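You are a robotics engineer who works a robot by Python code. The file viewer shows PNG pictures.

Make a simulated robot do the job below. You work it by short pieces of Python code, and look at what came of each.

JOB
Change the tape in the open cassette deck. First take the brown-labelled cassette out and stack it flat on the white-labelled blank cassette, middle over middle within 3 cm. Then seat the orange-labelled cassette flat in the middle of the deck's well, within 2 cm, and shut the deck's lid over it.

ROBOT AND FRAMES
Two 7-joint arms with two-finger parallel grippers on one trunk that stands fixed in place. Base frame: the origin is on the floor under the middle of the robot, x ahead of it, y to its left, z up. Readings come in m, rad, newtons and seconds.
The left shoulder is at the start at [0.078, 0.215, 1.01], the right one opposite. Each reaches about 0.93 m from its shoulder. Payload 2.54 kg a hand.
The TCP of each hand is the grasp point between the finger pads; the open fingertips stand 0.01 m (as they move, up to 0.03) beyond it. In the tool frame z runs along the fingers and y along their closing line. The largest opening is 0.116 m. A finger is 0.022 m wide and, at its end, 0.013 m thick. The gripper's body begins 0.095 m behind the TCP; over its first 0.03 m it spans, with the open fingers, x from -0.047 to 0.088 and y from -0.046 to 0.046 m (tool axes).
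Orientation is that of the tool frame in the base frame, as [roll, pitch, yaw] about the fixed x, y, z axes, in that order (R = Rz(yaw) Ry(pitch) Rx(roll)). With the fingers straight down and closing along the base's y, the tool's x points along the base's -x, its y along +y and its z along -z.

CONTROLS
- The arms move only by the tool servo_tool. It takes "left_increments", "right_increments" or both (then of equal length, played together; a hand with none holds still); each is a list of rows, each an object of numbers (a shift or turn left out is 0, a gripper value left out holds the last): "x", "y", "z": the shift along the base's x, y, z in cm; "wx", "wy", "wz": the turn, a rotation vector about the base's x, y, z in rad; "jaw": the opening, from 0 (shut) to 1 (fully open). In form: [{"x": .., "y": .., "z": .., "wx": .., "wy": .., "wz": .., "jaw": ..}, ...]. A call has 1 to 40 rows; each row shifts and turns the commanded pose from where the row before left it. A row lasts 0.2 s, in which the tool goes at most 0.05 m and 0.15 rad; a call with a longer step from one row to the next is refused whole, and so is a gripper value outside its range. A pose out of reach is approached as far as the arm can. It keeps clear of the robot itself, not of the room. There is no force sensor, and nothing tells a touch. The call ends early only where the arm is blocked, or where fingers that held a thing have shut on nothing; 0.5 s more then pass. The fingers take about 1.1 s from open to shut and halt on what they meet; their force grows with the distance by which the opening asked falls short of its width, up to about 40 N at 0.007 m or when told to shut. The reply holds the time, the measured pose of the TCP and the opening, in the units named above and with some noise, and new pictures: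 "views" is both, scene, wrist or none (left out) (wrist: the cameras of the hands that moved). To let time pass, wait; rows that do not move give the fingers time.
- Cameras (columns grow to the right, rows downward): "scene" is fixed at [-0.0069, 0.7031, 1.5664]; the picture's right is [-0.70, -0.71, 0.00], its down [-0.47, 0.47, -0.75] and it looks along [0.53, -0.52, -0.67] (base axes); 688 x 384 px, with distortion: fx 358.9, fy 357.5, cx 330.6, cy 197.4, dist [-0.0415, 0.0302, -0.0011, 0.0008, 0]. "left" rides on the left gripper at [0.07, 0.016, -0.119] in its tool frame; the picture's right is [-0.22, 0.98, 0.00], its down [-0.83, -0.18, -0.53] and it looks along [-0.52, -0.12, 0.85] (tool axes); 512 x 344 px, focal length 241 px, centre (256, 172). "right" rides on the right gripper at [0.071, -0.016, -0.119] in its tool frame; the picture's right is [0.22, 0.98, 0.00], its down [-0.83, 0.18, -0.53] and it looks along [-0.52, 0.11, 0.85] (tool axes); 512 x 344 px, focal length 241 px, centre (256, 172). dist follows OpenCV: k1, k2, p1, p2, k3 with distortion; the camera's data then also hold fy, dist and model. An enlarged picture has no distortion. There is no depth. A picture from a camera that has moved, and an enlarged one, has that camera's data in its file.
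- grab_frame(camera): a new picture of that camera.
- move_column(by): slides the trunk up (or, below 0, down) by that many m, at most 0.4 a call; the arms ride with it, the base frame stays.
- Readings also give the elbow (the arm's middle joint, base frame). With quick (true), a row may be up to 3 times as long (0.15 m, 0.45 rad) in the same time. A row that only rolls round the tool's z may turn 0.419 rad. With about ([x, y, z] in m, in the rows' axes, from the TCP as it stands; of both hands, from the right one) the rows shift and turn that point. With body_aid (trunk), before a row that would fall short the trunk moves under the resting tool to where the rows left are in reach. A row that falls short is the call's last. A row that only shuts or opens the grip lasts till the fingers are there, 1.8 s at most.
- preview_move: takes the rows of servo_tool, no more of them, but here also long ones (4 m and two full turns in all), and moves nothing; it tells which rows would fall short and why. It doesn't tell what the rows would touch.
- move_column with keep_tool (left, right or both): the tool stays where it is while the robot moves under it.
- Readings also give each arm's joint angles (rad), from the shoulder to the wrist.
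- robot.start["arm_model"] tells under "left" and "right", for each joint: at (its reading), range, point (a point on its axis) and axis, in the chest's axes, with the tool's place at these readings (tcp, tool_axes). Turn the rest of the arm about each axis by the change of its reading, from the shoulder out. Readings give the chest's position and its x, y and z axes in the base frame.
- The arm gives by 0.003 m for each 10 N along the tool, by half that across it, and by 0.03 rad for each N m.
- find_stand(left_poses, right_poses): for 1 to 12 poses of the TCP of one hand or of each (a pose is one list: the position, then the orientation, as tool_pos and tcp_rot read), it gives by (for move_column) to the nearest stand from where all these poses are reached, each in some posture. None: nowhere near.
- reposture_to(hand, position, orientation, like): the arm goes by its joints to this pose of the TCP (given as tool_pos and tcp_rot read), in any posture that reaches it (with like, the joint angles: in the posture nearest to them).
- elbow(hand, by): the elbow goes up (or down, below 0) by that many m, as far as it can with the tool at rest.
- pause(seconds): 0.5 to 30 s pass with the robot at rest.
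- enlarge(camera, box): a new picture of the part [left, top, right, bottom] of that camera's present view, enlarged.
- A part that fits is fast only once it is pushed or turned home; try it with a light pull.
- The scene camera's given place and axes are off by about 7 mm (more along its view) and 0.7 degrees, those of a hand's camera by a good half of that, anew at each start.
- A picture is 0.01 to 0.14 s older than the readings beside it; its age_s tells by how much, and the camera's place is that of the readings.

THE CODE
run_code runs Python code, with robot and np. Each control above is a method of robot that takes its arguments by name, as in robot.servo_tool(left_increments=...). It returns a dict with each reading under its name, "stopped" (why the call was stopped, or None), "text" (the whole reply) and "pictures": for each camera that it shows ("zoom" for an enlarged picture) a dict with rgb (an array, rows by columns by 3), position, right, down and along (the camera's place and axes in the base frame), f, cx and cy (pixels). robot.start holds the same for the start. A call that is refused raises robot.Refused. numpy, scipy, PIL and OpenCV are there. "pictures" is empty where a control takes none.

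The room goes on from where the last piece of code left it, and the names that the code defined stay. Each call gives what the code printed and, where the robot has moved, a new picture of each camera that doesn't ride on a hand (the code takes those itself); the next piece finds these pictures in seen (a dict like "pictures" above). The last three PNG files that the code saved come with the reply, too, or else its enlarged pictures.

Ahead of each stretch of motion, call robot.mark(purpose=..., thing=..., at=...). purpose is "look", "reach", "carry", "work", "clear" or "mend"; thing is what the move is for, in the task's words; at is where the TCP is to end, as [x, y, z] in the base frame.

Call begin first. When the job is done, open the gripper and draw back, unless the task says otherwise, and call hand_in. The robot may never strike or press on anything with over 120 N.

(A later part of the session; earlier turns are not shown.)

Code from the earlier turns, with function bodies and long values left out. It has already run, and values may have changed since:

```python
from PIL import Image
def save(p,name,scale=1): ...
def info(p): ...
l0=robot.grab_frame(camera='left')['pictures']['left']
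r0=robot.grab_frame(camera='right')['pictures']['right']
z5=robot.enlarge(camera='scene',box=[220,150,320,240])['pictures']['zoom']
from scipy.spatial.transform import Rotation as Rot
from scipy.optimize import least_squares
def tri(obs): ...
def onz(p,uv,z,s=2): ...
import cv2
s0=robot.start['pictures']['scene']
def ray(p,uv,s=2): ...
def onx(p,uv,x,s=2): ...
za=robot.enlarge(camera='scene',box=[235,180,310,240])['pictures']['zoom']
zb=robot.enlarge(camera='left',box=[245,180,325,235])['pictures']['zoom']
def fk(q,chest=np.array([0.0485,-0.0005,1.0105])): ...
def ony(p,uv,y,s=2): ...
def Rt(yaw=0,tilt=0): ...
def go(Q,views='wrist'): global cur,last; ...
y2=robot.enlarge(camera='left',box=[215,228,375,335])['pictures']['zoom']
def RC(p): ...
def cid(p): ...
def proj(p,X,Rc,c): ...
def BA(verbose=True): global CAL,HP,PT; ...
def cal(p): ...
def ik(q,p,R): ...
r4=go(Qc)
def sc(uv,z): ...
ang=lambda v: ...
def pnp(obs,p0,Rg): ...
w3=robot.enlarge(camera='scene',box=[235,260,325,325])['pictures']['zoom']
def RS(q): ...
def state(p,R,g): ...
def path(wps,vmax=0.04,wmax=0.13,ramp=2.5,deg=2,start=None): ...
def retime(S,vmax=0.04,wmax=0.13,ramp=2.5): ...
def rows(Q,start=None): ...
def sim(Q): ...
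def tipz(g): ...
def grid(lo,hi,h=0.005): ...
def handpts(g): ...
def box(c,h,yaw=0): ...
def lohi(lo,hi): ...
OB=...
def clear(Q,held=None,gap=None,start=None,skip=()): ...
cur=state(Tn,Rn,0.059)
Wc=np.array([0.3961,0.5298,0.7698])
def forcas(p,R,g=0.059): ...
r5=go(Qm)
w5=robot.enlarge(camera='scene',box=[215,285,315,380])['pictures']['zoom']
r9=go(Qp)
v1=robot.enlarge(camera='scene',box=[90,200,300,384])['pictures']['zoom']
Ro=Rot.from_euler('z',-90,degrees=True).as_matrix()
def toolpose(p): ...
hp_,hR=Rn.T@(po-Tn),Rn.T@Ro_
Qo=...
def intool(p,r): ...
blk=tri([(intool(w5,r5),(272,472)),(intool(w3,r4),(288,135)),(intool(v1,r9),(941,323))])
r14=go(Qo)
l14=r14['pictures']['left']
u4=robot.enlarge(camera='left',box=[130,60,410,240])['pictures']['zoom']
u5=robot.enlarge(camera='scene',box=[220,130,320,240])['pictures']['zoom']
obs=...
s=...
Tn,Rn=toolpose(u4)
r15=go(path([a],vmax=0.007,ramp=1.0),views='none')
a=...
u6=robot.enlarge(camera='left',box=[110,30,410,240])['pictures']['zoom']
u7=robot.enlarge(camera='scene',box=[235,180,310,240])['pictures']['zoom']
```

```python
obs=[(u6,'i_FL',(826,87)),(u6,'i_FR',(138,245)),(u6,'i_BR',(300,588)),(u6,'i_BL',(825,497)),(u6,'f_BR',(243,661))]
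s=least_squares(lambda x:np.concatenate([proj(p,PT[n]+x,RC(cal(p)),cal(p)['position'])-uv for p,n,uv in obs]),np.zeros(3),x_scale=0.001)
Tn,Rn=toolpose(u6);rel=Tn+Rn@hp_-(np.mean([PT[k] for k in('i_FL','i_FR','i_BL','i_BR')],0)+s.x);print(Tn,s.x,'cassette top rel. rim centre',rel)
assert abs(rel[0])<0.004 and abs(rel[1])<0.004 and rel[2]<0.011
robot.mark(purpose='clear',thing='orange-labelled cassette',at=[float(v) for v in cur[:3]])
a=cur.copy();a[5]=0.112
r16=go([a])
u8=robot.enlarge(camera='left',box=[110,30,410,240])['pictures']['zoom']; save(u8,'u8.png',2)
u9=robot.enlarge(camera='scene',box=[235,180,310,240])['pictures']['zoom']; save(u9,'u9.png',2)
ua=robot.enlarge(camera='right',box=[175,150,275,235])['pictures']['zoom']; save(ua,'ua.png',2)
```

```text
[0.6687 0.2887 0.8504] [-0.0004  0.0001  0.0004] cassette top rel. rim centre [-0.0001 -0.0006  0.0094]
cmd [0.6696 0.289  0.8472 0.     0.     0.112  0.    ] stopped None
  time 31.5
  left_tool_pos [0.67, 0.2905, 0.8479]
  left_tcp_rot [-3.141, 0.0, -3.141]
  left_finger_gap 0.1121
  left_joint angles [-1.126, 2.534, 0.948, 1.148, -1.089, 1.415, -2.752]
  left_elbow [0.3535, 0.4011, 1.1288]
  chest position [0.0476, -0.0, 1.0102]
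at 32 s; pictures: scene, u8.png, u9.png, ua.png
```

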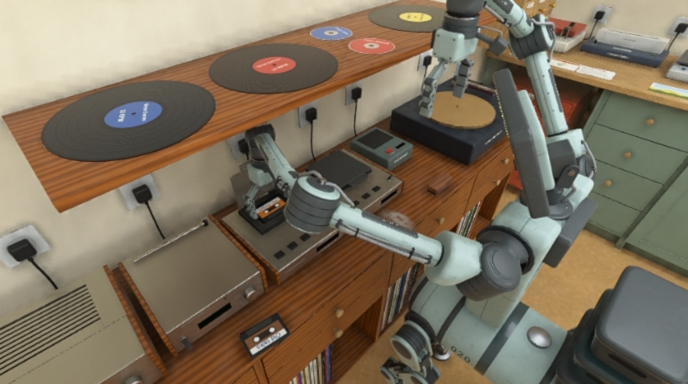

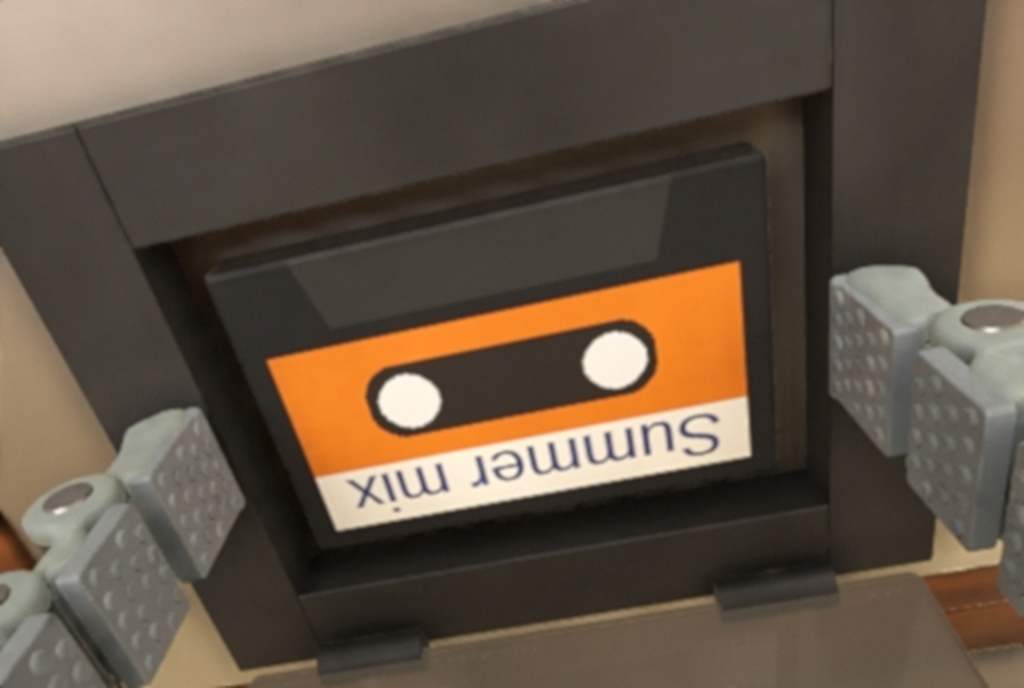

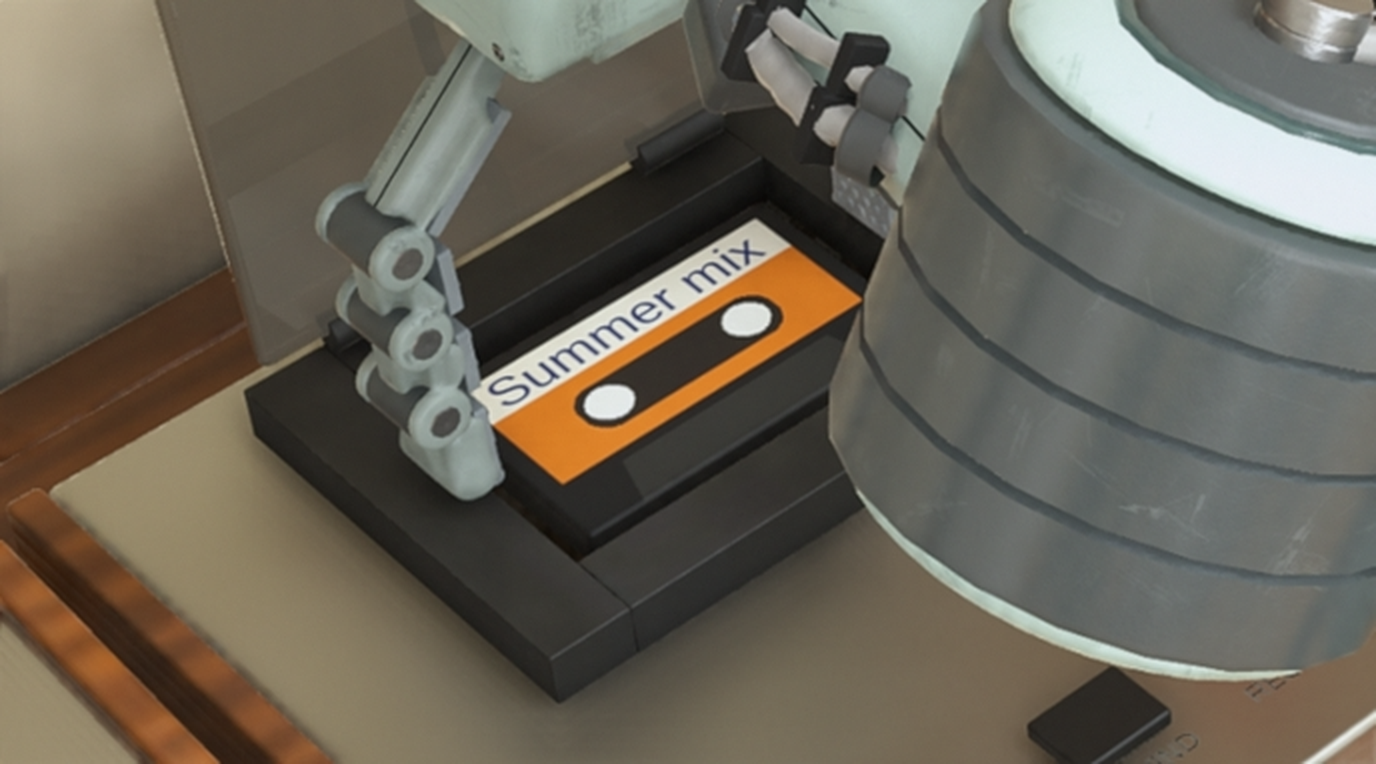

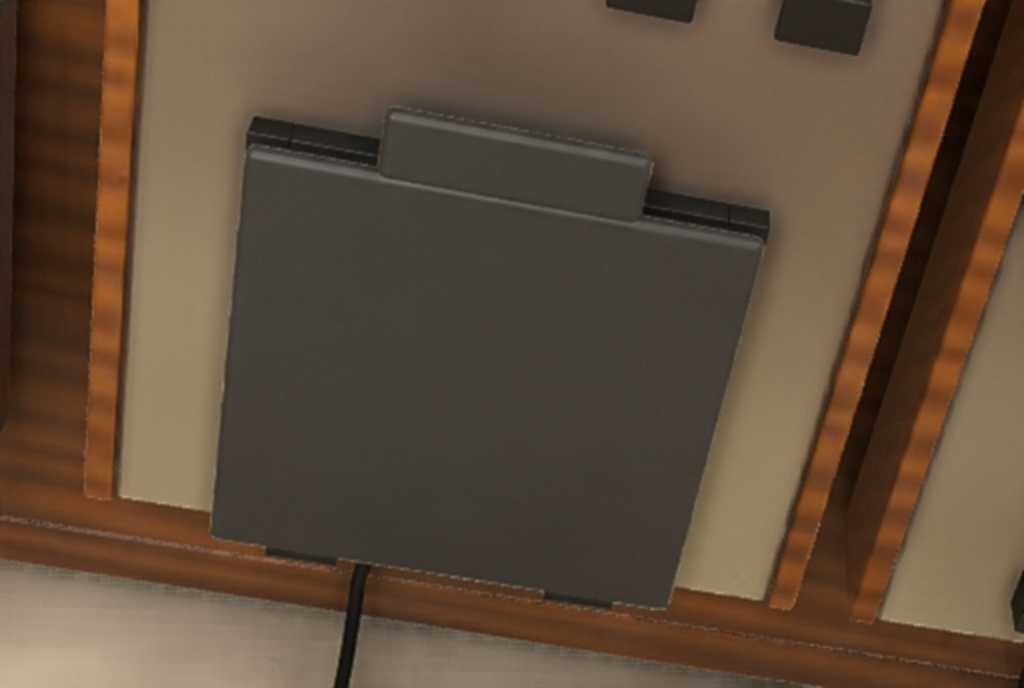

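```python
po,Ro_,e=pnp([(u8,'hubF',(616,360)),(u8,'hubB',(409,401)),(u8,'lFL',(751,456)),(u8,'lFR',(740,262)),(u8,'lBL',(335,531)),(u8,'lBR',(267,360))],[0.67,0.29,0.83],Ro);print(po,Rot.from_matrix(Ro_).as_euler('xyz',degrees=True),e)
print('lid foot L',tri([(cal(za),(262,366)),(cal(zb),(893,526)),(cal(y2),(930,503)),(cal(u4),(900,505))]))
print('lid foot R',tri([(cal(za),(768,80)),(cal(zb),(245,628)),(cal(y2),(230,583)),(cal(u4),(197,619))]))
print('plug',tri([(cal(s0),(484,293)),(cal(l0),(570,578)),(cal(r0),(594,587))]))
H=np.array([0.728,0.2885,0.834])
def setlid(phi):
    d=np.array([-np.cos(np.radians(phi)),0,np.sin(np.radians(phi))]);R=np.array([d,[0,1,0],np.cross(d,[0,1,0])]).T
    OB['lid']=(H+d*0.0575,np.array([0.0575,0.075,0.003]),R);OB['tab']=(H+d*0.125,np.array([0.012,0.04,0.003]),R)
setlid(96)
BODY=np.vstack([grid((-0.047,-0.046,-0.135),(0.088,0.046,-0.095),0.01),grid((-0.048,-0.046,-0.18),(0.09,0.046,-0.125),0.012)])
sph=np.random.default_rng(0).normal(size=(400,3));BODY=np.vstack([BODY,sph/np.linalg.norm(sph,axis=1)[:,None]*0.058+[0,0,-0.235]])
g=0.112;Kt=np.array([0.011,0,tipz(g)])
def K(x,z,th):
    q=np.array([0,0,0,0,th,g,0.]);q[:3]=np.array([x,0.2885,z])-RS(q)@Kt;return q
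Ql=path([K(0.662,0.875,10),K(0.68,0.935,38),K(0.712,0.962,48),K(0.76,0.962,48),K(0.765,0.935,45)],vmax=0.028,wmax=0.14,ramp=2.0)
sim(Ql);clear(Ql)
def arc(a0,a1,r=0.100,th=45,n=200):return np.array([K(H[0]-r*np.cos(a),H[2]+r*np.sin(a),th) for a in np.radians(np.linspace(a0,a1,n))])
Qa=retime(np.vstack([Ql[-1],arc(95,3)]),vmax=0.02,ramp=2.5)
print(robot.preview_move(left_increments=rows(np.vstack([Ql,Qa])))['text'])
sim(np.vstack([Ql[::3],Qa]));clear(Qa,start=Ql[-1],skip=('lid','tab'))
```

```text
[0.6714 0.288  0.8278] [  0.1735  -0.2199 -90.1883] 0.5037760711807314
lid foot L (array([0.7287, 0.3639, 0.836 ]), [np.float64(0.3), np.float64(0.3), np.float64(0.6), np.float64(0.5)])
lid foot R (array([0.7284, 0.2143, 0.8352]), [np.float64(0.8), np.float64(0.6), np.float64(0.3), np.float64(0.7)])
plug (array([0.8398, 0.2516, 0.9529]), [np.float64(3.1), np.float64(4.4), np.float64(2.1)])
[0.67  0.289 0.857 0.    2.555 0.112 0.   ] q [-1.1   2.51  0.95  1.2  -1.11  1.38 -2.72] el [0.343 0.408 1.134] wr [0.66  0.289 1.092]
[0.671 0.289 0.877 0.    8.221 0.112 0.   ] q [-1.03  2.46  0.94  1.3  -1.17  1.31 -2.67] el [0.326 0.423 1.145] wr [0.638 0.289 1.11 ]
[ 0.673  0.289  0.899  0.    15.478  0.112  0.   ] q [-0.96  2.4   0.93  1.42 -1.25  1.22 -2.6 ] el [0.306 0.439 1.155] wr [0.61  0.289 1.125]
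[ 0.676  0.289  0.917  0.    22.735  0.112  0.   ] q [-0.9   2.35  0.92  1.53 -1.34  1.13 -2.52] el [0.288 0.453 1.161] wr [0.585 0.288 1.134]
[ 0.679  0.288  0.933  0.    29.992  0.112  0.   ] q [-0.85  2.3   0.9   1.62 -1.45  1.05 -2.44] el [0.271 0.464 1.163] wr [0.562 0.288 1.137]
[ 0.685  0.288  0.95   0.    37.249  0.112  0.   ] q [-0.81  2.27  0.88  1.69 -1.57  0.97 -2.35] el [0.258 0.473 1.164] wr [0.543 0.288 1.137]
[ 0.7    0.288  0.968  0.    44.189  0.112  0.   ] q [-0.8   2.25  0.88  1.72 -1.69  0.89 -2.27] el [0.254 0.477 1.164] wr [0.536 0.288 1.136]
[ 0.723  0.288  0.977  0.    47.682  0.112  0.   ] q [-0.82  2.28  0.88  1.67 -1.74  0.83 -2.25] el [0.263 0.47  1.164] wr [0.549 0.288 1.135]
[ 0.748  0.288  0.975  0.    47.698  0.112  0.   ] q [-0.87  2.33  0.9   1.57 -1.7   0.8  -2.3 ] el [0.28  0.457 1.164] wr [0.574 0.288 1.133]
[ 0.761  0.288  0.961  0.    46.074  0.112  0.   ] q [-0.92  2.37  0.9   1.5  -1.66  0.79 -2.34] el [0.293 0.448 1.159] wr [0.592 0.288 1.124]
[ 0.764  0.288  0.951  0.    45.     0.112  0.   ] q [-0.94  2.38  0.9   1.48 -1.64  0.79 -2.35] el [0.298 0.445 1.157] wr [0.598 0.288 1.117]
   ('fing', 'lid') 4.8 mm at row 11.00
   ('fing', 'frame') 7.9 mm at row 0.25
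   ('body', 'shelf') 15.4 mm at row 5.25
   ('fing', 'tab') 16.0 mm at row 8.25
   ('fing', 'deck') 18.9 mm at row 0.25
   ('body', 'lid') 20.9 mm at row 0.25
   ('body', 'tab') 21.2 mm at row 0.25
   ('fing', 'wall') 29.4 mm at row 11.00
every row is in reach
[0.67  0.289 0.857 0.    2.555 0.112 0.   ] q [-1.1   2.51  0.95  1.2  -1.11  1.38 -2.72] el [0.343 0.408 1.134] wr [0.66  0.289 1.092]
[ 0.676  0.289  0.917  0.    22.735  0.112  0.   ] q [-0.89  2.35  0.91  1.53 -1.33  1.13 -2.52] el [0.287 0.452 1.163] wr [0.585 0.288 1.134]
[ 0.7    0.288  0.968  0.    44.189  0.112  0.   ] q [-0.78  2.26  0.85  1.72 -1.68  0.87 -2.27] el [0.253 0.475 1.168] wr [0.536 0.288 1.136]
[ 0.761  0.288  0.961  0.    46.074  0.112  0.   ] q [-0.9   2.38  0.87  1.5  -1.64  0.78 -2.34] el [0.293 0.446 1.164] wr [0.592 0.288 1.124]
[ 0.758  0.288  0.951  0.    45.     0.112  0.   ] q [-0.91  2.37  0.87  1.51 -1.64  0.78 -2.34] el [0.294 0.447 1.161] wr [0.592 0.288 1.117]
[ 0.746  0.288  0.95   0.    45.     0.112  0.   ] q [-0.88  2.35  0.86  1.57 -1.66  0.79 -2.3 ] el [0.285 0.453 1.163] wr [0.579 0.288 1.116]
[ 0.727  0.288  0.95   0.    45.     0.112  0.   ] q [-0.85  2.31  0.84  1.64 -1.7   0.8  -2.26] el [0.272 0.463 1.164] wr [0.561 0.288 1.116]
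[ 0.708  0.288  0.948  0.    45.     0.112  0.   ] q [-0.81  2.27  0.83  1.72 -1.74  0.82 -2.22] el [0.26  0.473 1.163] wr [0.542 0.288 1.114]
[ 0.69   0.288  0.943  0.    45.     0.112  0.   ] q [-0.79  2.23  0.81  1.79 -1.78  0.83 -2.18] el [0.248 0.482 1.161] wr [0.524 0.288 1.109]
[ 0.673  0.288  0.934  0.    45.     0.112  0.   ] q [-0.77  2.19  0.79  1.86 -1.83  0.84 -2.13] el [0.238 0.49  1.156] wr [0.507 0.288 1.1  ]
[ 0.658  0.288  0.922  0.    45.     0.112  0.   ] q [-0.76  2.16  0.78  1.92 -1.88  0.85 -2.09] el [0.231 0.498 1.15 ] wr [0.492 0.288 1.089]
[ 0.646  0.288  0.908  0.    45.     0.112  0.   ] q [-0.76  2.13  0.76  1.98 -1.94  0.85 -2.04] el [0.225 0.504 1.144] wr [0.48  0.288 1.074]
[ 0.637  0.288  0.892  0.    45.     0.112  0.   ] q [-0.77  2.11  0.74  2.02 -2.    0.85 -2.  ] el [0.222 0.508 1.137] wr [0.47  0.288 1.058]
[ 0.63   0.288  0.874  0.    45.     0.112  0.   ] q [-0.8   2.09  0.73  2.05 -2.06  0.84 -1.95] el [0.223 0.511 1.129] wr [0.464 0.288 1.04 ]
[ 0.628  0.288  0.862  0.    45.     0.112  0.   ] q [-0.82  2.09  0.72  2.06 -2.11  0.83 -1.92] el [0.224 0.512 1.125] wr [0.462 0.288 1.028]
[ 0.628  0.288  0.855  0.    45.     0.112  0.   ] q [-0.84  2.09  0.72  2.06 -2.13  0.83 -1.9 ] el [0.226 0.512 1.123] wr [0.461 0.288 1.021]
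   ('fing', 'frame') 9.2 mm at row 12.00
   ('fing', 'deck') 20.2 mm at row 12.00
   ('fing', 'wall') 31.0 mm at row 0.25
at 32 s; pictures: scene
```

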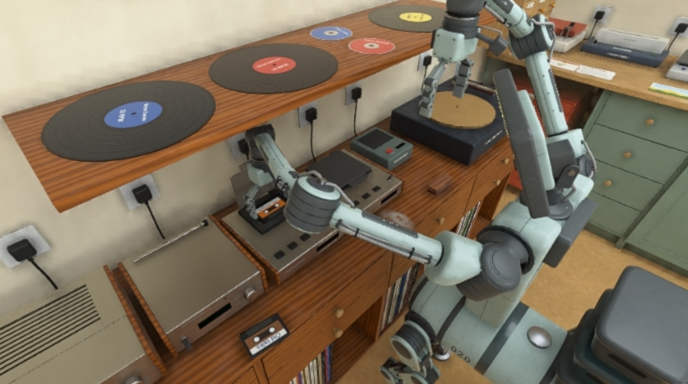

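```python
Ql=path([K(0.662,0.872,12),K(0.68,0.93,42),K(0.712,0.962,52),K(0.762,0.962,51),K(0.767,0.935,45)],vmax=0.028,wmax=0.14,ramp=2.0)
clear(Ql);t=robot.preview_move(left_increments=rows(Ql))['text'];print(t);assert 'every row' in t
robot.mark(purpose='reach',thing="deck's lid",at=[float(v) for v in Ql[-1,:3]])
r17=go(Ql)
l17=r17['pictures']['left'];save(l17,'l17.png',2)
t1=robot.enlarge(camera='scene',box=[215,130,325,240])['pictures']['zoom']; save(t1,'t1.png',2)
t2=robot.enlarge(camera='right',box=[265,185,385,310])['pictures']['zoom']; save(t2,'t2.png',2)
```

```text
('fing', 'lid') 6.4 mm at row 11.00
   ('fing', 'frame') 7.8 mm at row 0.25
   ('fing', 'tab') 16.0 mm at row 8.50
   ('fing', 'deck') 18.8 mm at row 0.25
   ('body', 'lid') 21.2 mm at row 0.25
   ('body', 'tab') 21.5 mm at row 0.25
   ('body', 'shelf') 26.7 mm at row 4.50
   ('fing', 'wall') 27.4 mm at row 11.00
every row is in reach
cmd [ 0.7665  0.2885  0.9511  0.     45.      0.112   0.    ] stopped None
  time 34.2
  left_tool_pos [0.7669, 0.2888, 0.9527]
  left_tcp_rot [3.141, 0.783, 3.14]
  left_finger_gap 0.1121
  left_joint angles [-0.942, 2.384, 0.908, 1.468, -1.627, 0.794, -2.368]
  left_elbow [0.2974, 0.444, 1.1561]
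  chest position [0.0477, -0.0, 1.0102]
at 34 s; pictures: scene, l17.png, t1.png, t2.png
```

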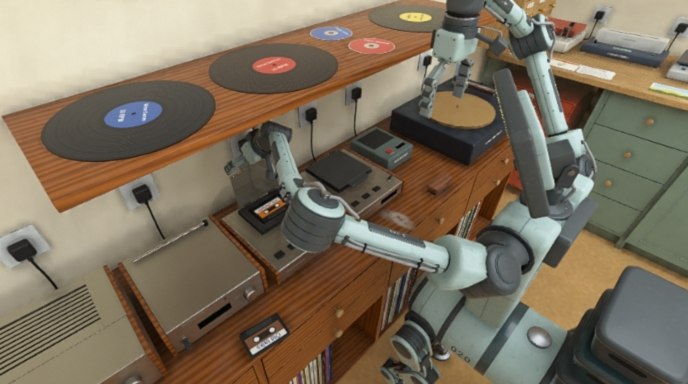

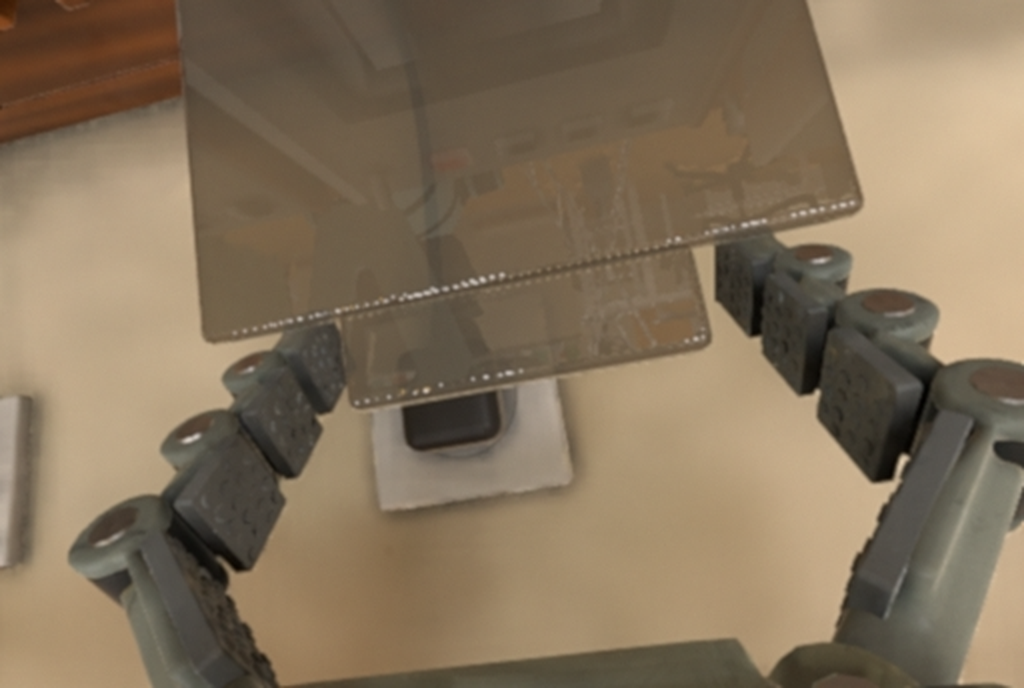

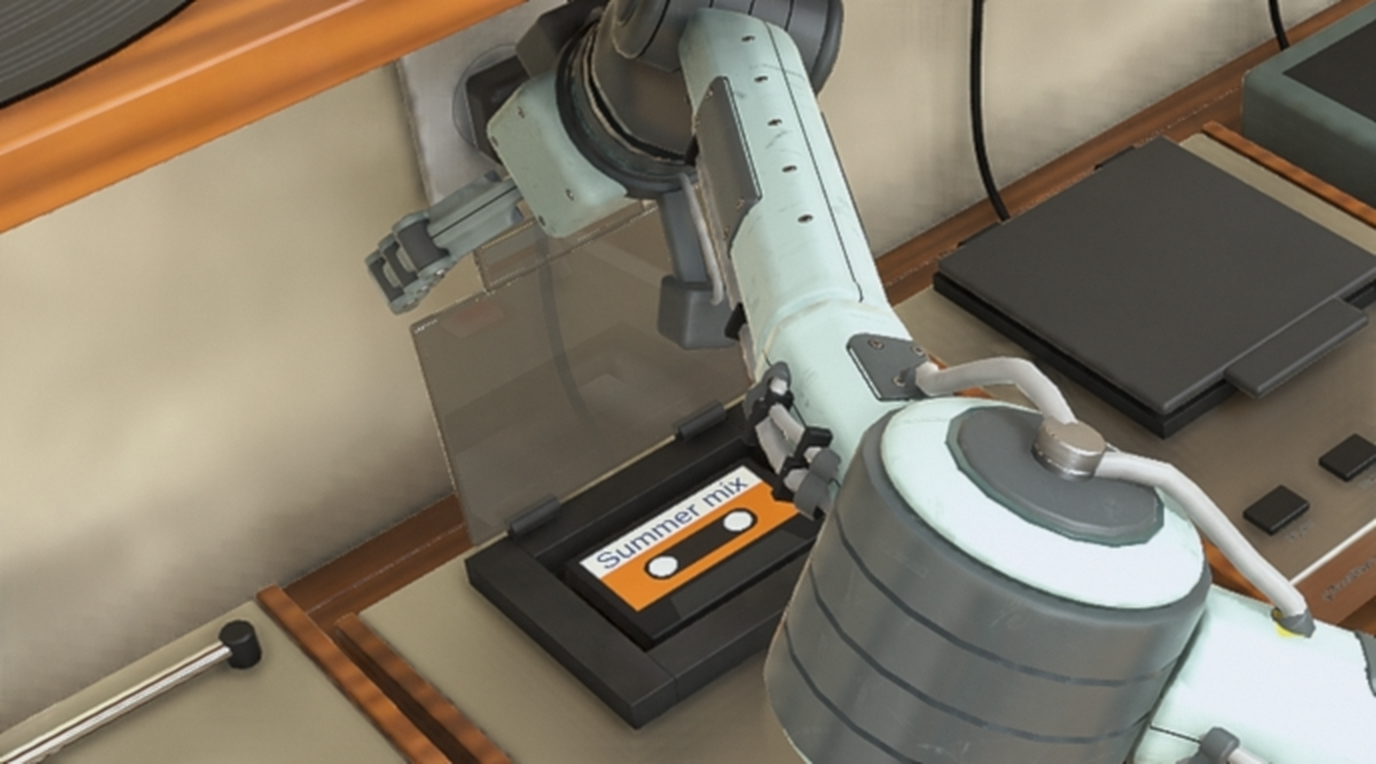

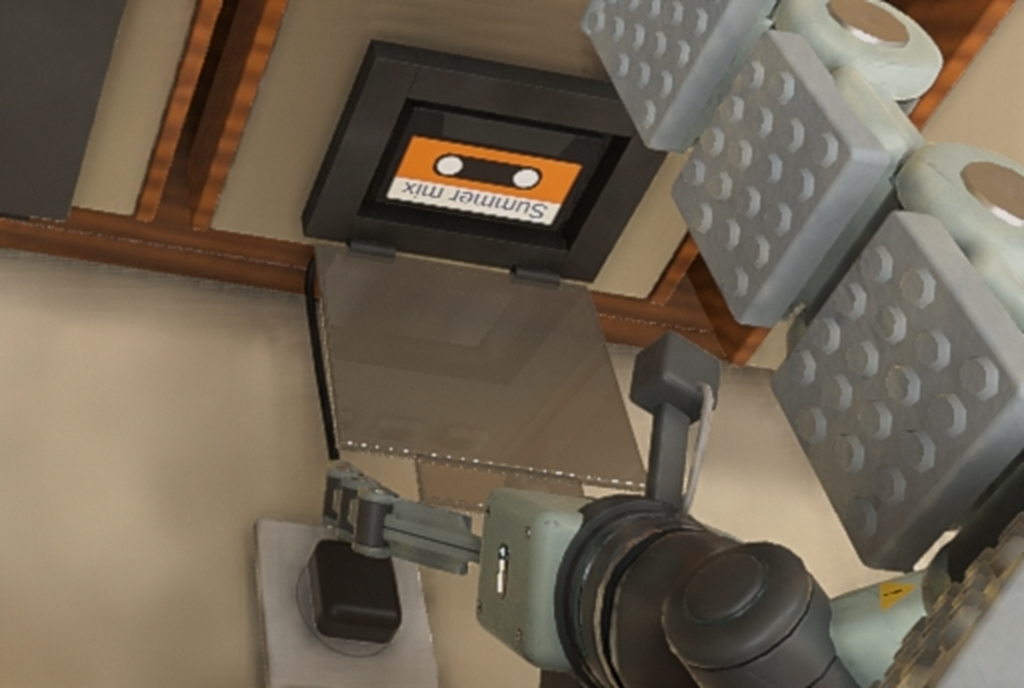

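```python
print(tri([(cal(z5),(350,232)),(cal(l17),(862,206))]),tri([(cal(z5),(711,47)),(cal(l17),(204,341))]))
Qa=retime(np.vstack([cur,K(0.745,0.9335,45),arc(90,2.5,r=0.098)]),vmax=0.016,ramp=3.5)
robot.mark(purpose='work',thing="deck's lid",at=[float(v) for v in Qa[-1,:3]])
r18=go(Qa)
l18=r18['pictures']['left'];save(l18,'l18.png',2)
t3=robot.enlarge(camera='scene',box=[235,180,310,240])['pictures']['zoom']; save(t3,'t3.png',2)
t4=robot.enlarge(camera='right',box=[275,180,365,250])['pictures']['zoom']; save(t4,'t4.png',2)
```

```text
(array([0.7382, 0.3629, 0.9496]), [np.float64(0.1), np.float64(0.1)]) (array([0.7369, 0.216 , 0.95  ]), [np.float64(0.1), np.float64(0.1)])
cmd [ 0.6296  0.2885  0.8543  0.     45.      0.112   0.    ] stopped None
  time 37.4
  left_tool_pos [0.6294, 0.2896, 0.8561]
  left_tcp_rot [3.141, 0.789, -3.141]
  left_finger_gap 0.1123
  left_joint angles [-0.874, 2.072, 0.771, 2.049, -2.124, 0.846, -1.929]
  left_elbow [0.2241, 0.515, 1.1174]
  chest position [0.0475, -0.0005, 1.0108]
at 37 s; pictures: scene, l18.png, t3.png, t4.png
```

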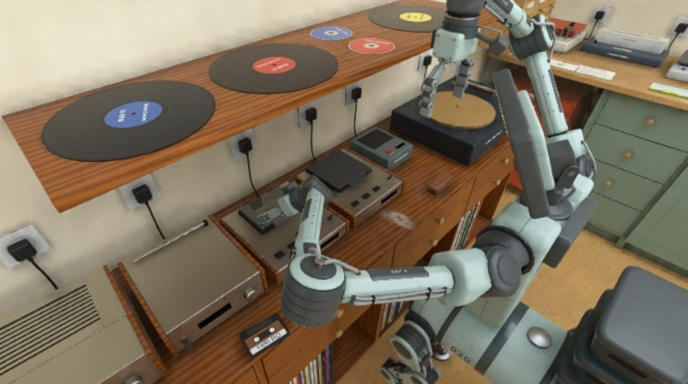

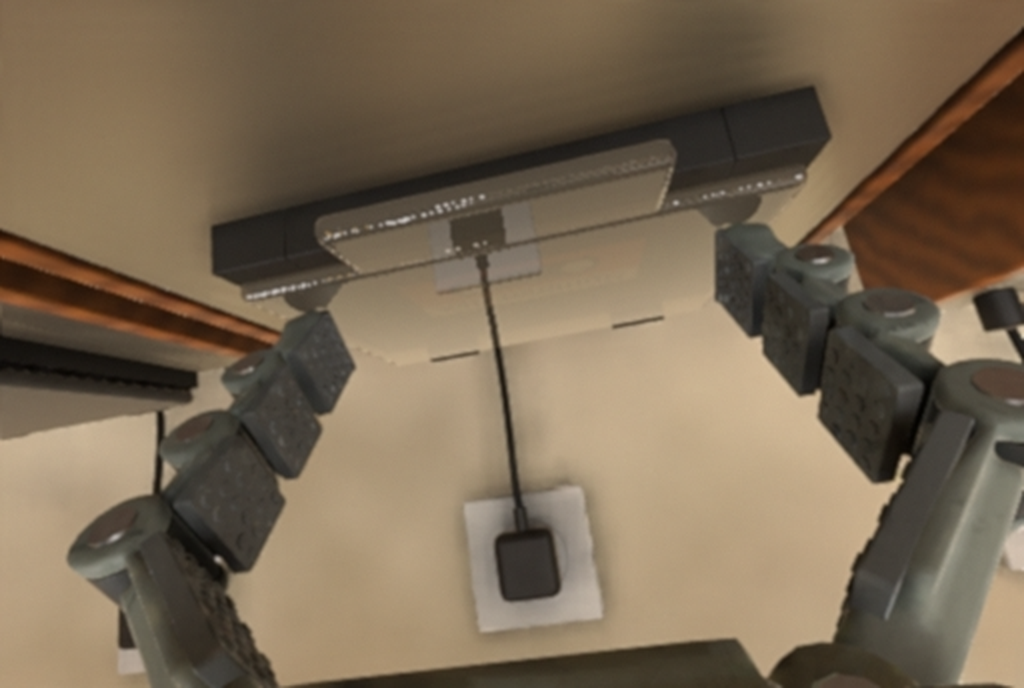

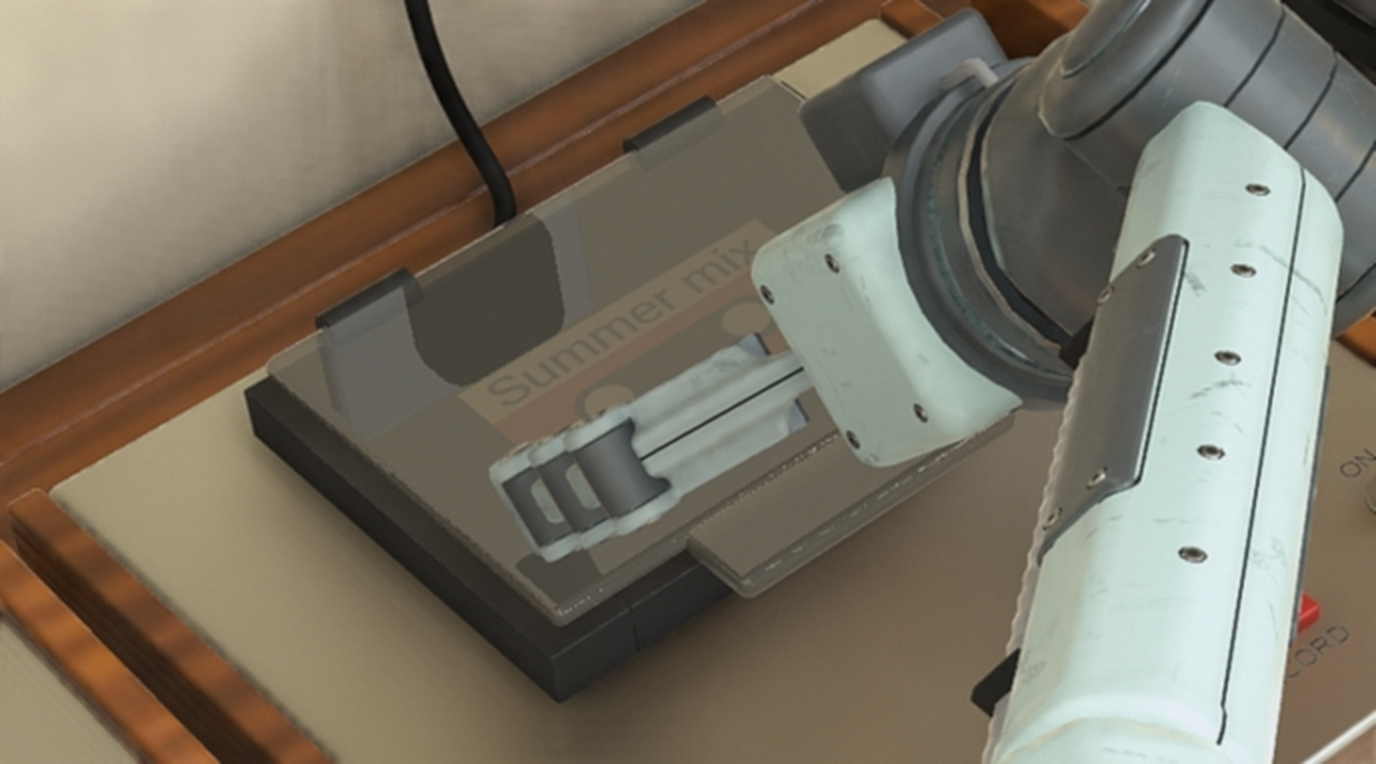

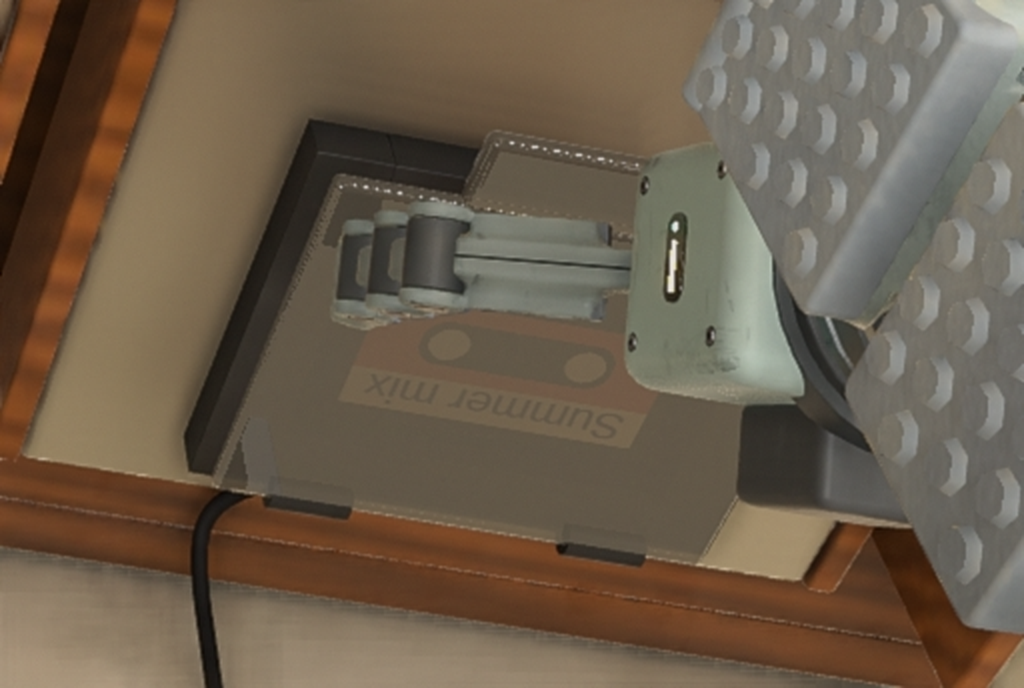

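```python
print('front L',tri([(cal(t3),(558,612)),(cal(l18),(804,178))]),ony(cal(t3),(558,612),0.3632),'rear L',ony(cal(t3),(266,364),0.3632))
a=cur.copy();a[2]-=0.0035
robot.mark(purpose='work',thing="deck's lid",at=[float(v) for v in a[:3]])
r19=go([(cur+a)/2,a,a])
l19=r19['pictures']['left'];save(l19,'l19.png',2)
t5=robot.enlarge(camera='scene',box=[235,180,310,240])['pictures']['zoom']; save(t5,'t5.png',2)
```

```text
front L (array([0.6153, 0.3624, 0.8385]), [np.float64(0.6), np.float64(0.6)]) [0.614  0.3632 0.8392] rear L [0.7273 0.3632 0.8372]
cmd [ 0.6296  0.2885  0.8508  0.     45.      0.112   0.    ] stopped None
  time 38.2
  left_tool_pos [0.6295, 0.2896, 0.8557]
  left_tcp_rot [3.141, 0.795, 3.141]
  left_finger_gap 0.1126
  left_joint angles [-0.843, 2.089, 0.721, 2.051, -2.138, 0.819, -1.899]
  left_elbow [0.2257, 0.5097, 1.1202]
  chest position [0.0461, 0.0004, 1.0125]
at 38 s; pictures: scene, l19.png, t5.png
```

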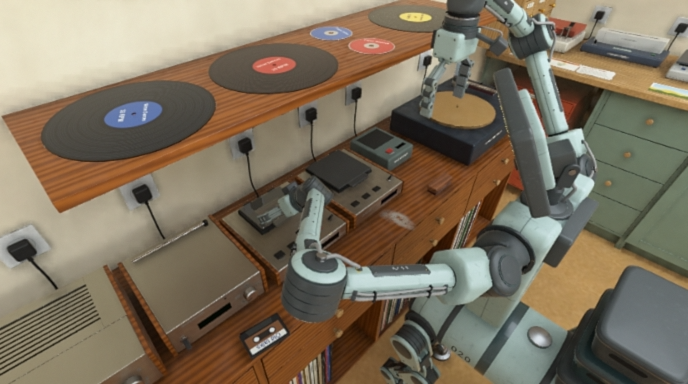

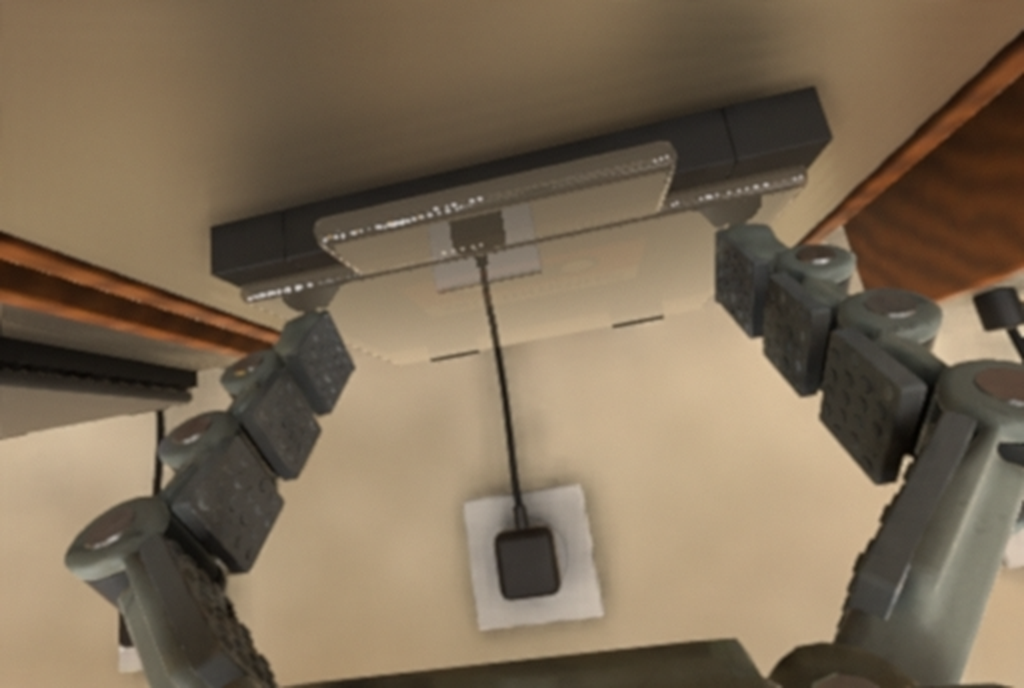

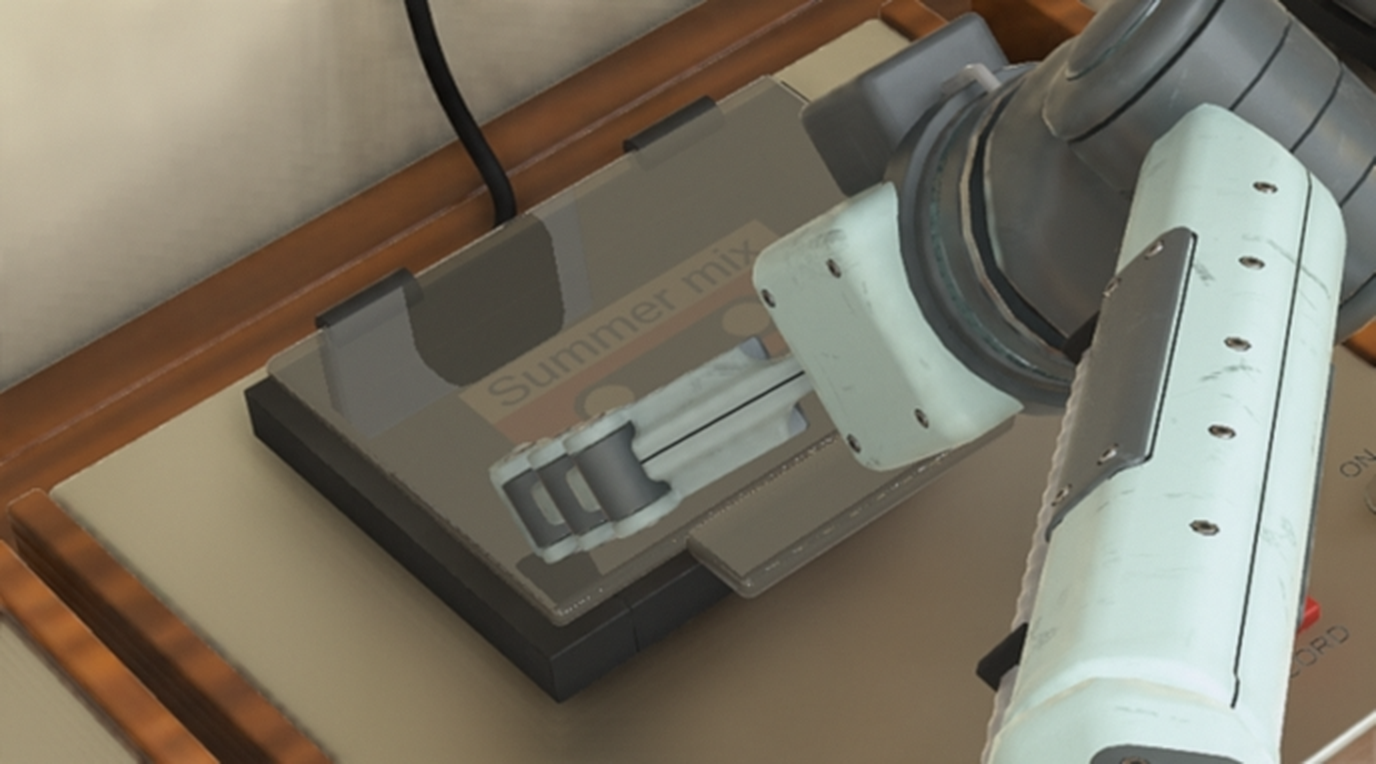

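```python
setlid(0)
Qr=path([(0.625,0.2885,0.895,0,45,0.116,0),(0.50,0.2885,0.96,0,30,0.116,0)],vmax=0.036,ramp=2.5);Qr[0,5]=0.112;Qr[1:,5]=0.116
clear(Qr[1:],start=Qr[0]);t=robot.preview_move(left_increments=rows(Qr))['text'];print(t);assert 'every row' in t
robot.mark(purpose='clear',thing="deck's lid",at=[0.5,0.2885,0.96])
r20=go(Qr)
l20=r20['pictures']['left'];save(l20,'l20.png',2)
t6=robot.enlarge(camera='scene',box=[235,180,310,240])['pictures']['zoom']; save(t6,'t6.png',2)
t7=robot.enlarge(camera='scene',box=[100,255,310,384])['pictures']['zoom']; save(t7,'t7.png',2)
```

```text
('fing', 'lid') 14.2 mm at row 0.25
   ('fing', 'frame') 21.2 mm at row 0.25
   ('fing', 'tab') 23.4 mm at row 0.25
   ('fing', 'deck') 32.2 mm at row 0.25
every row is in reach
cmd [ 0.5     0.2885  0.96    0.     30.      0.116   0.    ] stopped None
  time 40.1
  left_tool_pos [0.5008, 0.2883, 0.9606]
  left_tcp_rot [-3.139, 0.522, 3.137]
  left_finger_gap 0.1158
  left_joint angles [-0.407, 1.951, 0.782, 2.197, -1.489, 1.29, -2.241]
  left_elbow [0.1476, 0.534, 1.1375]
  chest position [0.0479, -0.0003, 1.0106]
at 40 s; pictures: scene, l20.png, t6.png, t7.png
```

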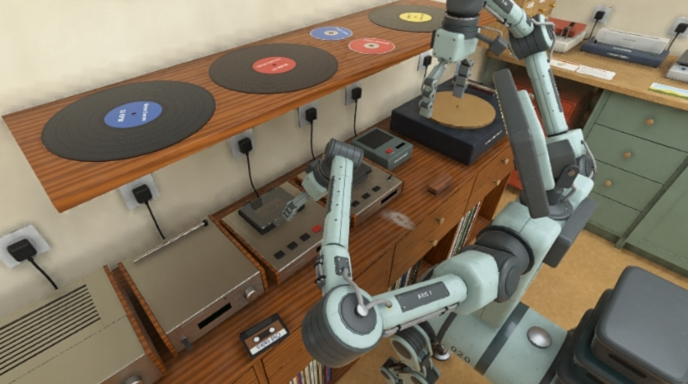

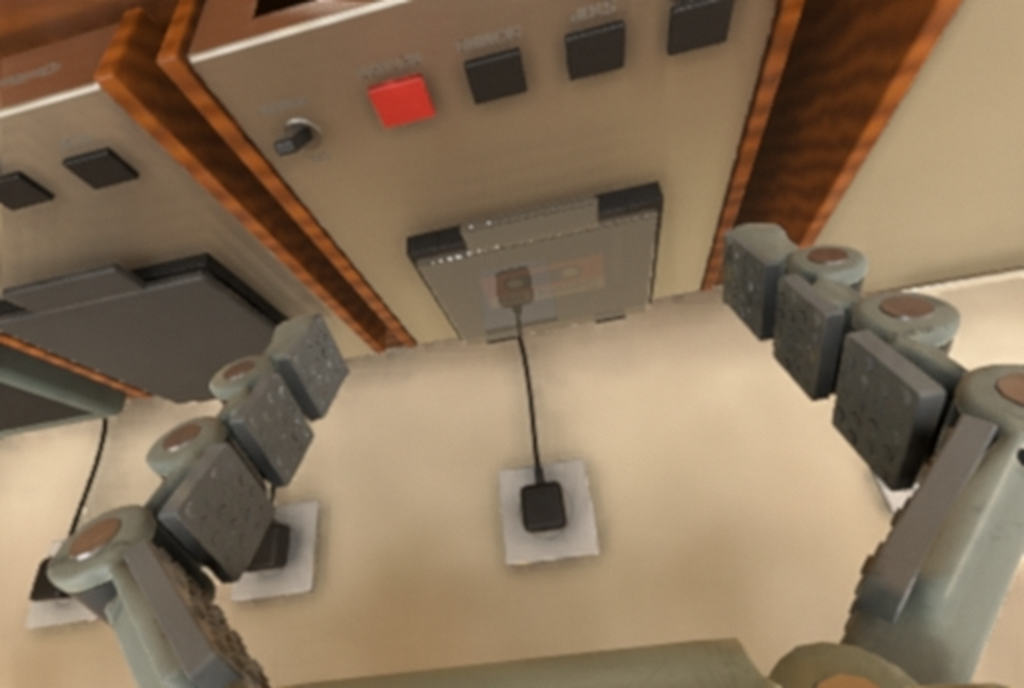

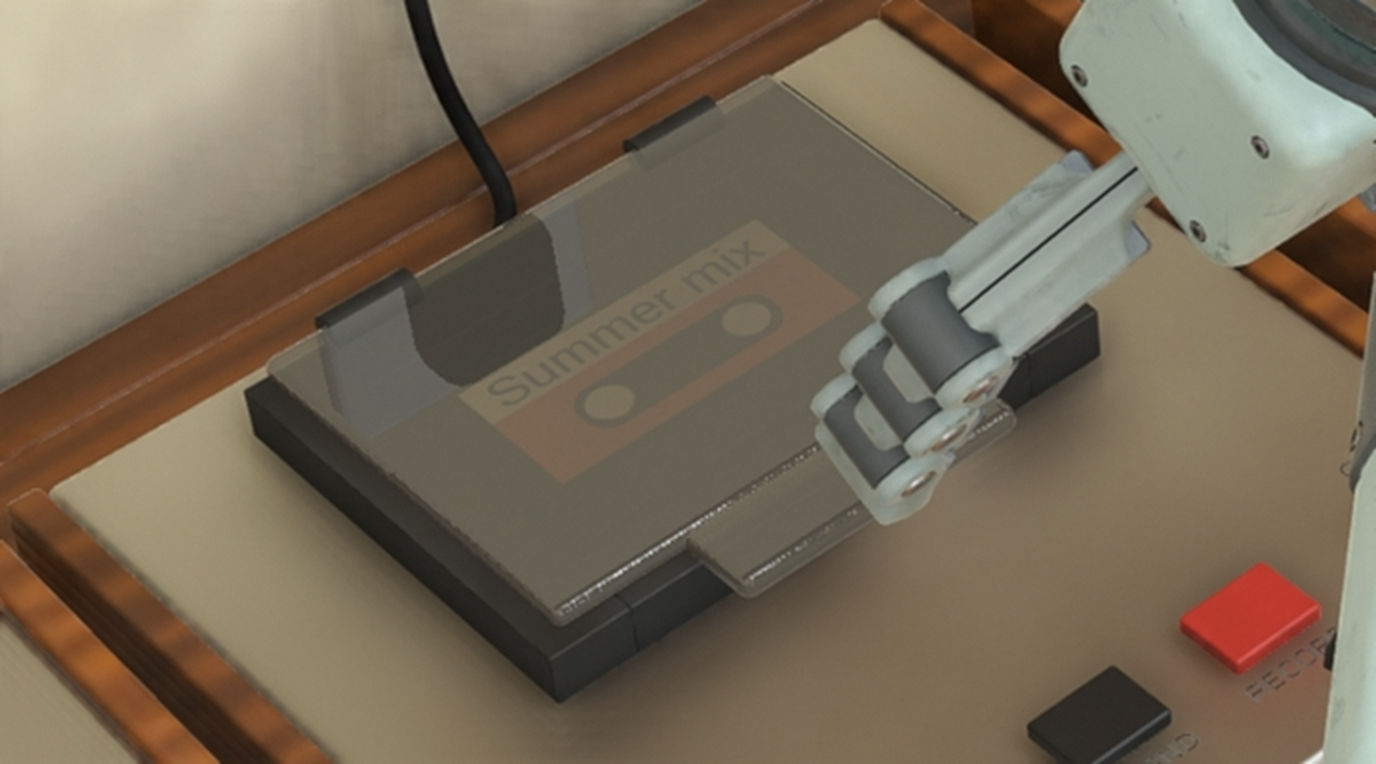

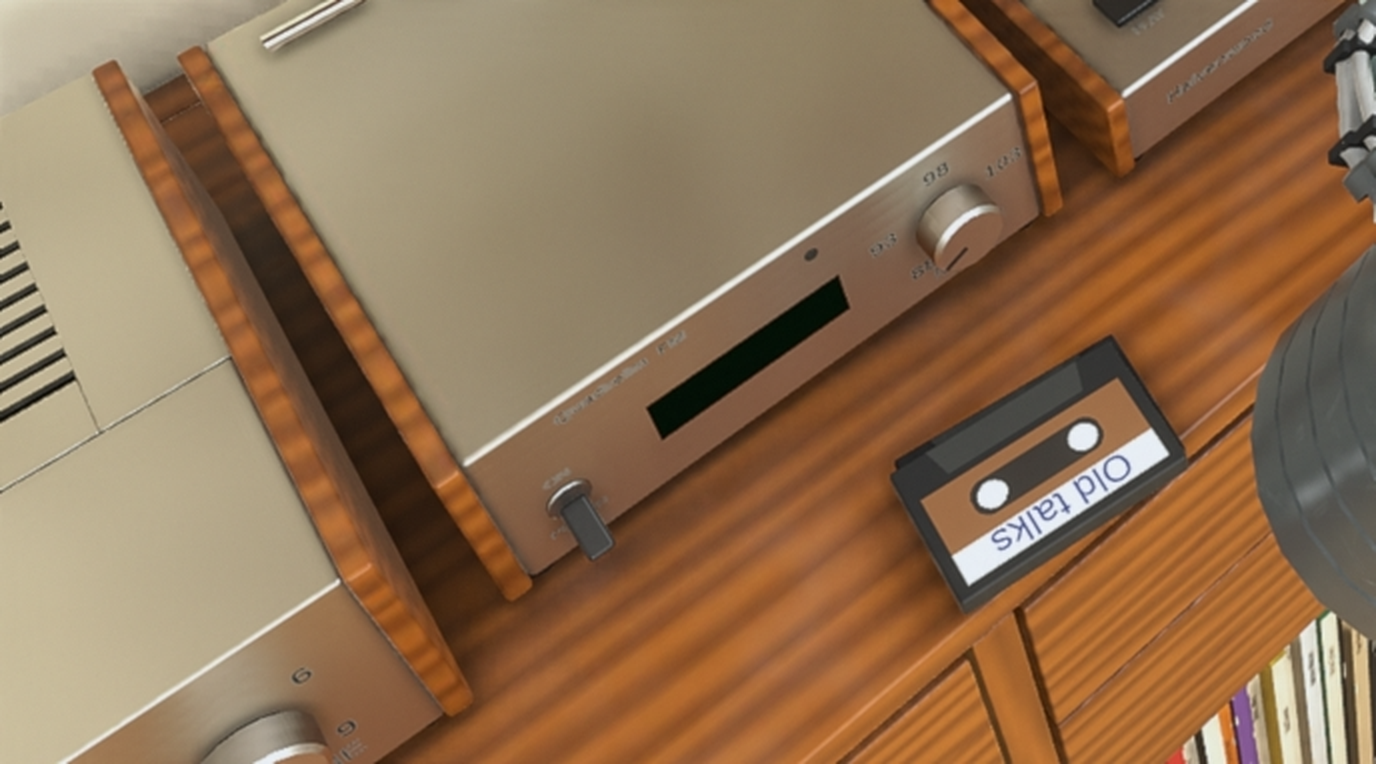

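```python
b=np.mean([onz(cal(t7),u,0.7818) for u in[(1082,436),(992,494)]],0);print('brown off white',np.linalg.norm((b-Wc)[:2]))
o=np.mean([onz(cal(t6),u,0.828) for u in[(746,318),(608,403)]],0);print('orange off well',np.linalg.norm(o[:2]-[0.6705,0.289]))
A=s0['rgb'].astype(float);Bn=seen['scene']['rgb'].astype(float)
D=np.clip(np.abs(cv2.GaussianBlur(A-Bn,(0,0),0.8)).max(2)*4,0,255).astype(np.uint8)
Image.fromarray(D).resize((1376,768)).save('diff.png')
```

```text
brown off white 0.01072465850616677
orange off well 0.0012601610449996577
at 40 s; pictures: diff.png
```

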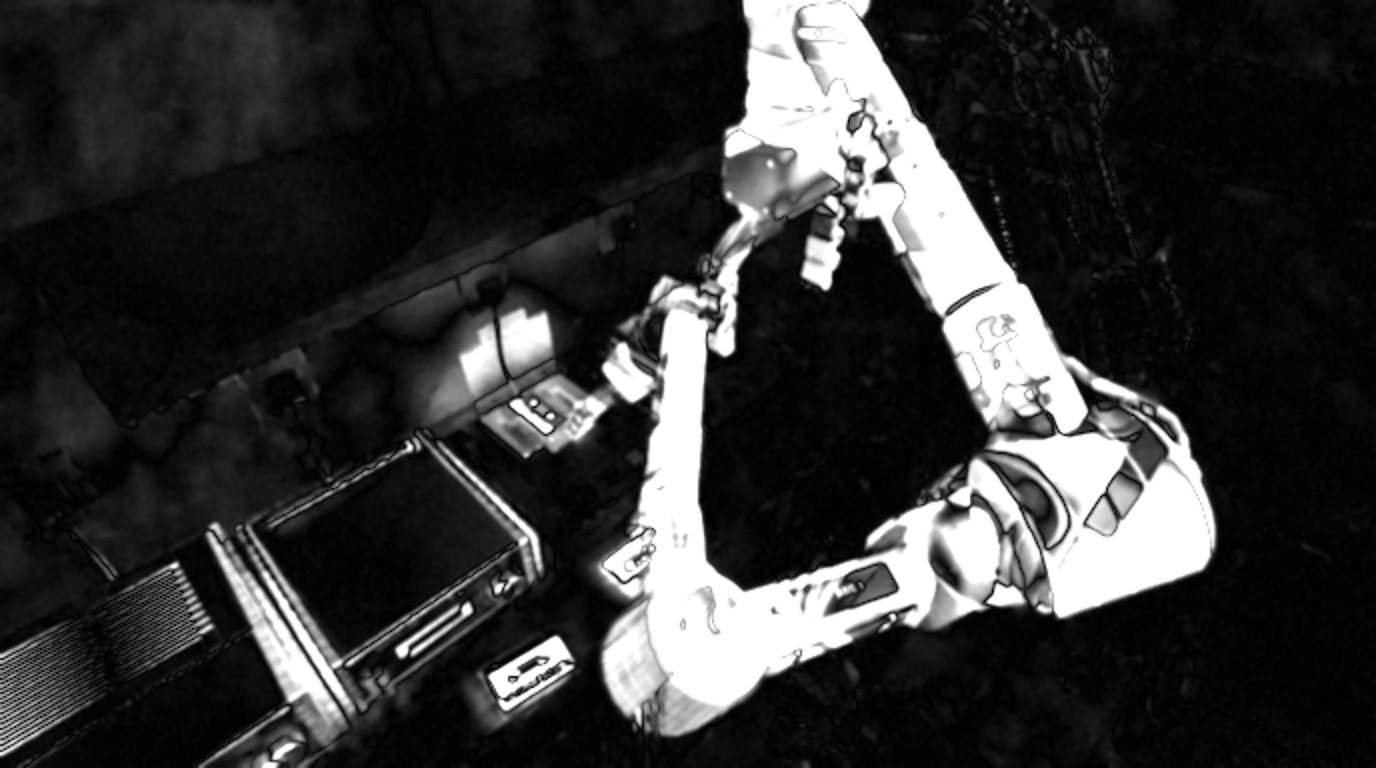

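Request:
hand_in()

```text
Handed in.
```

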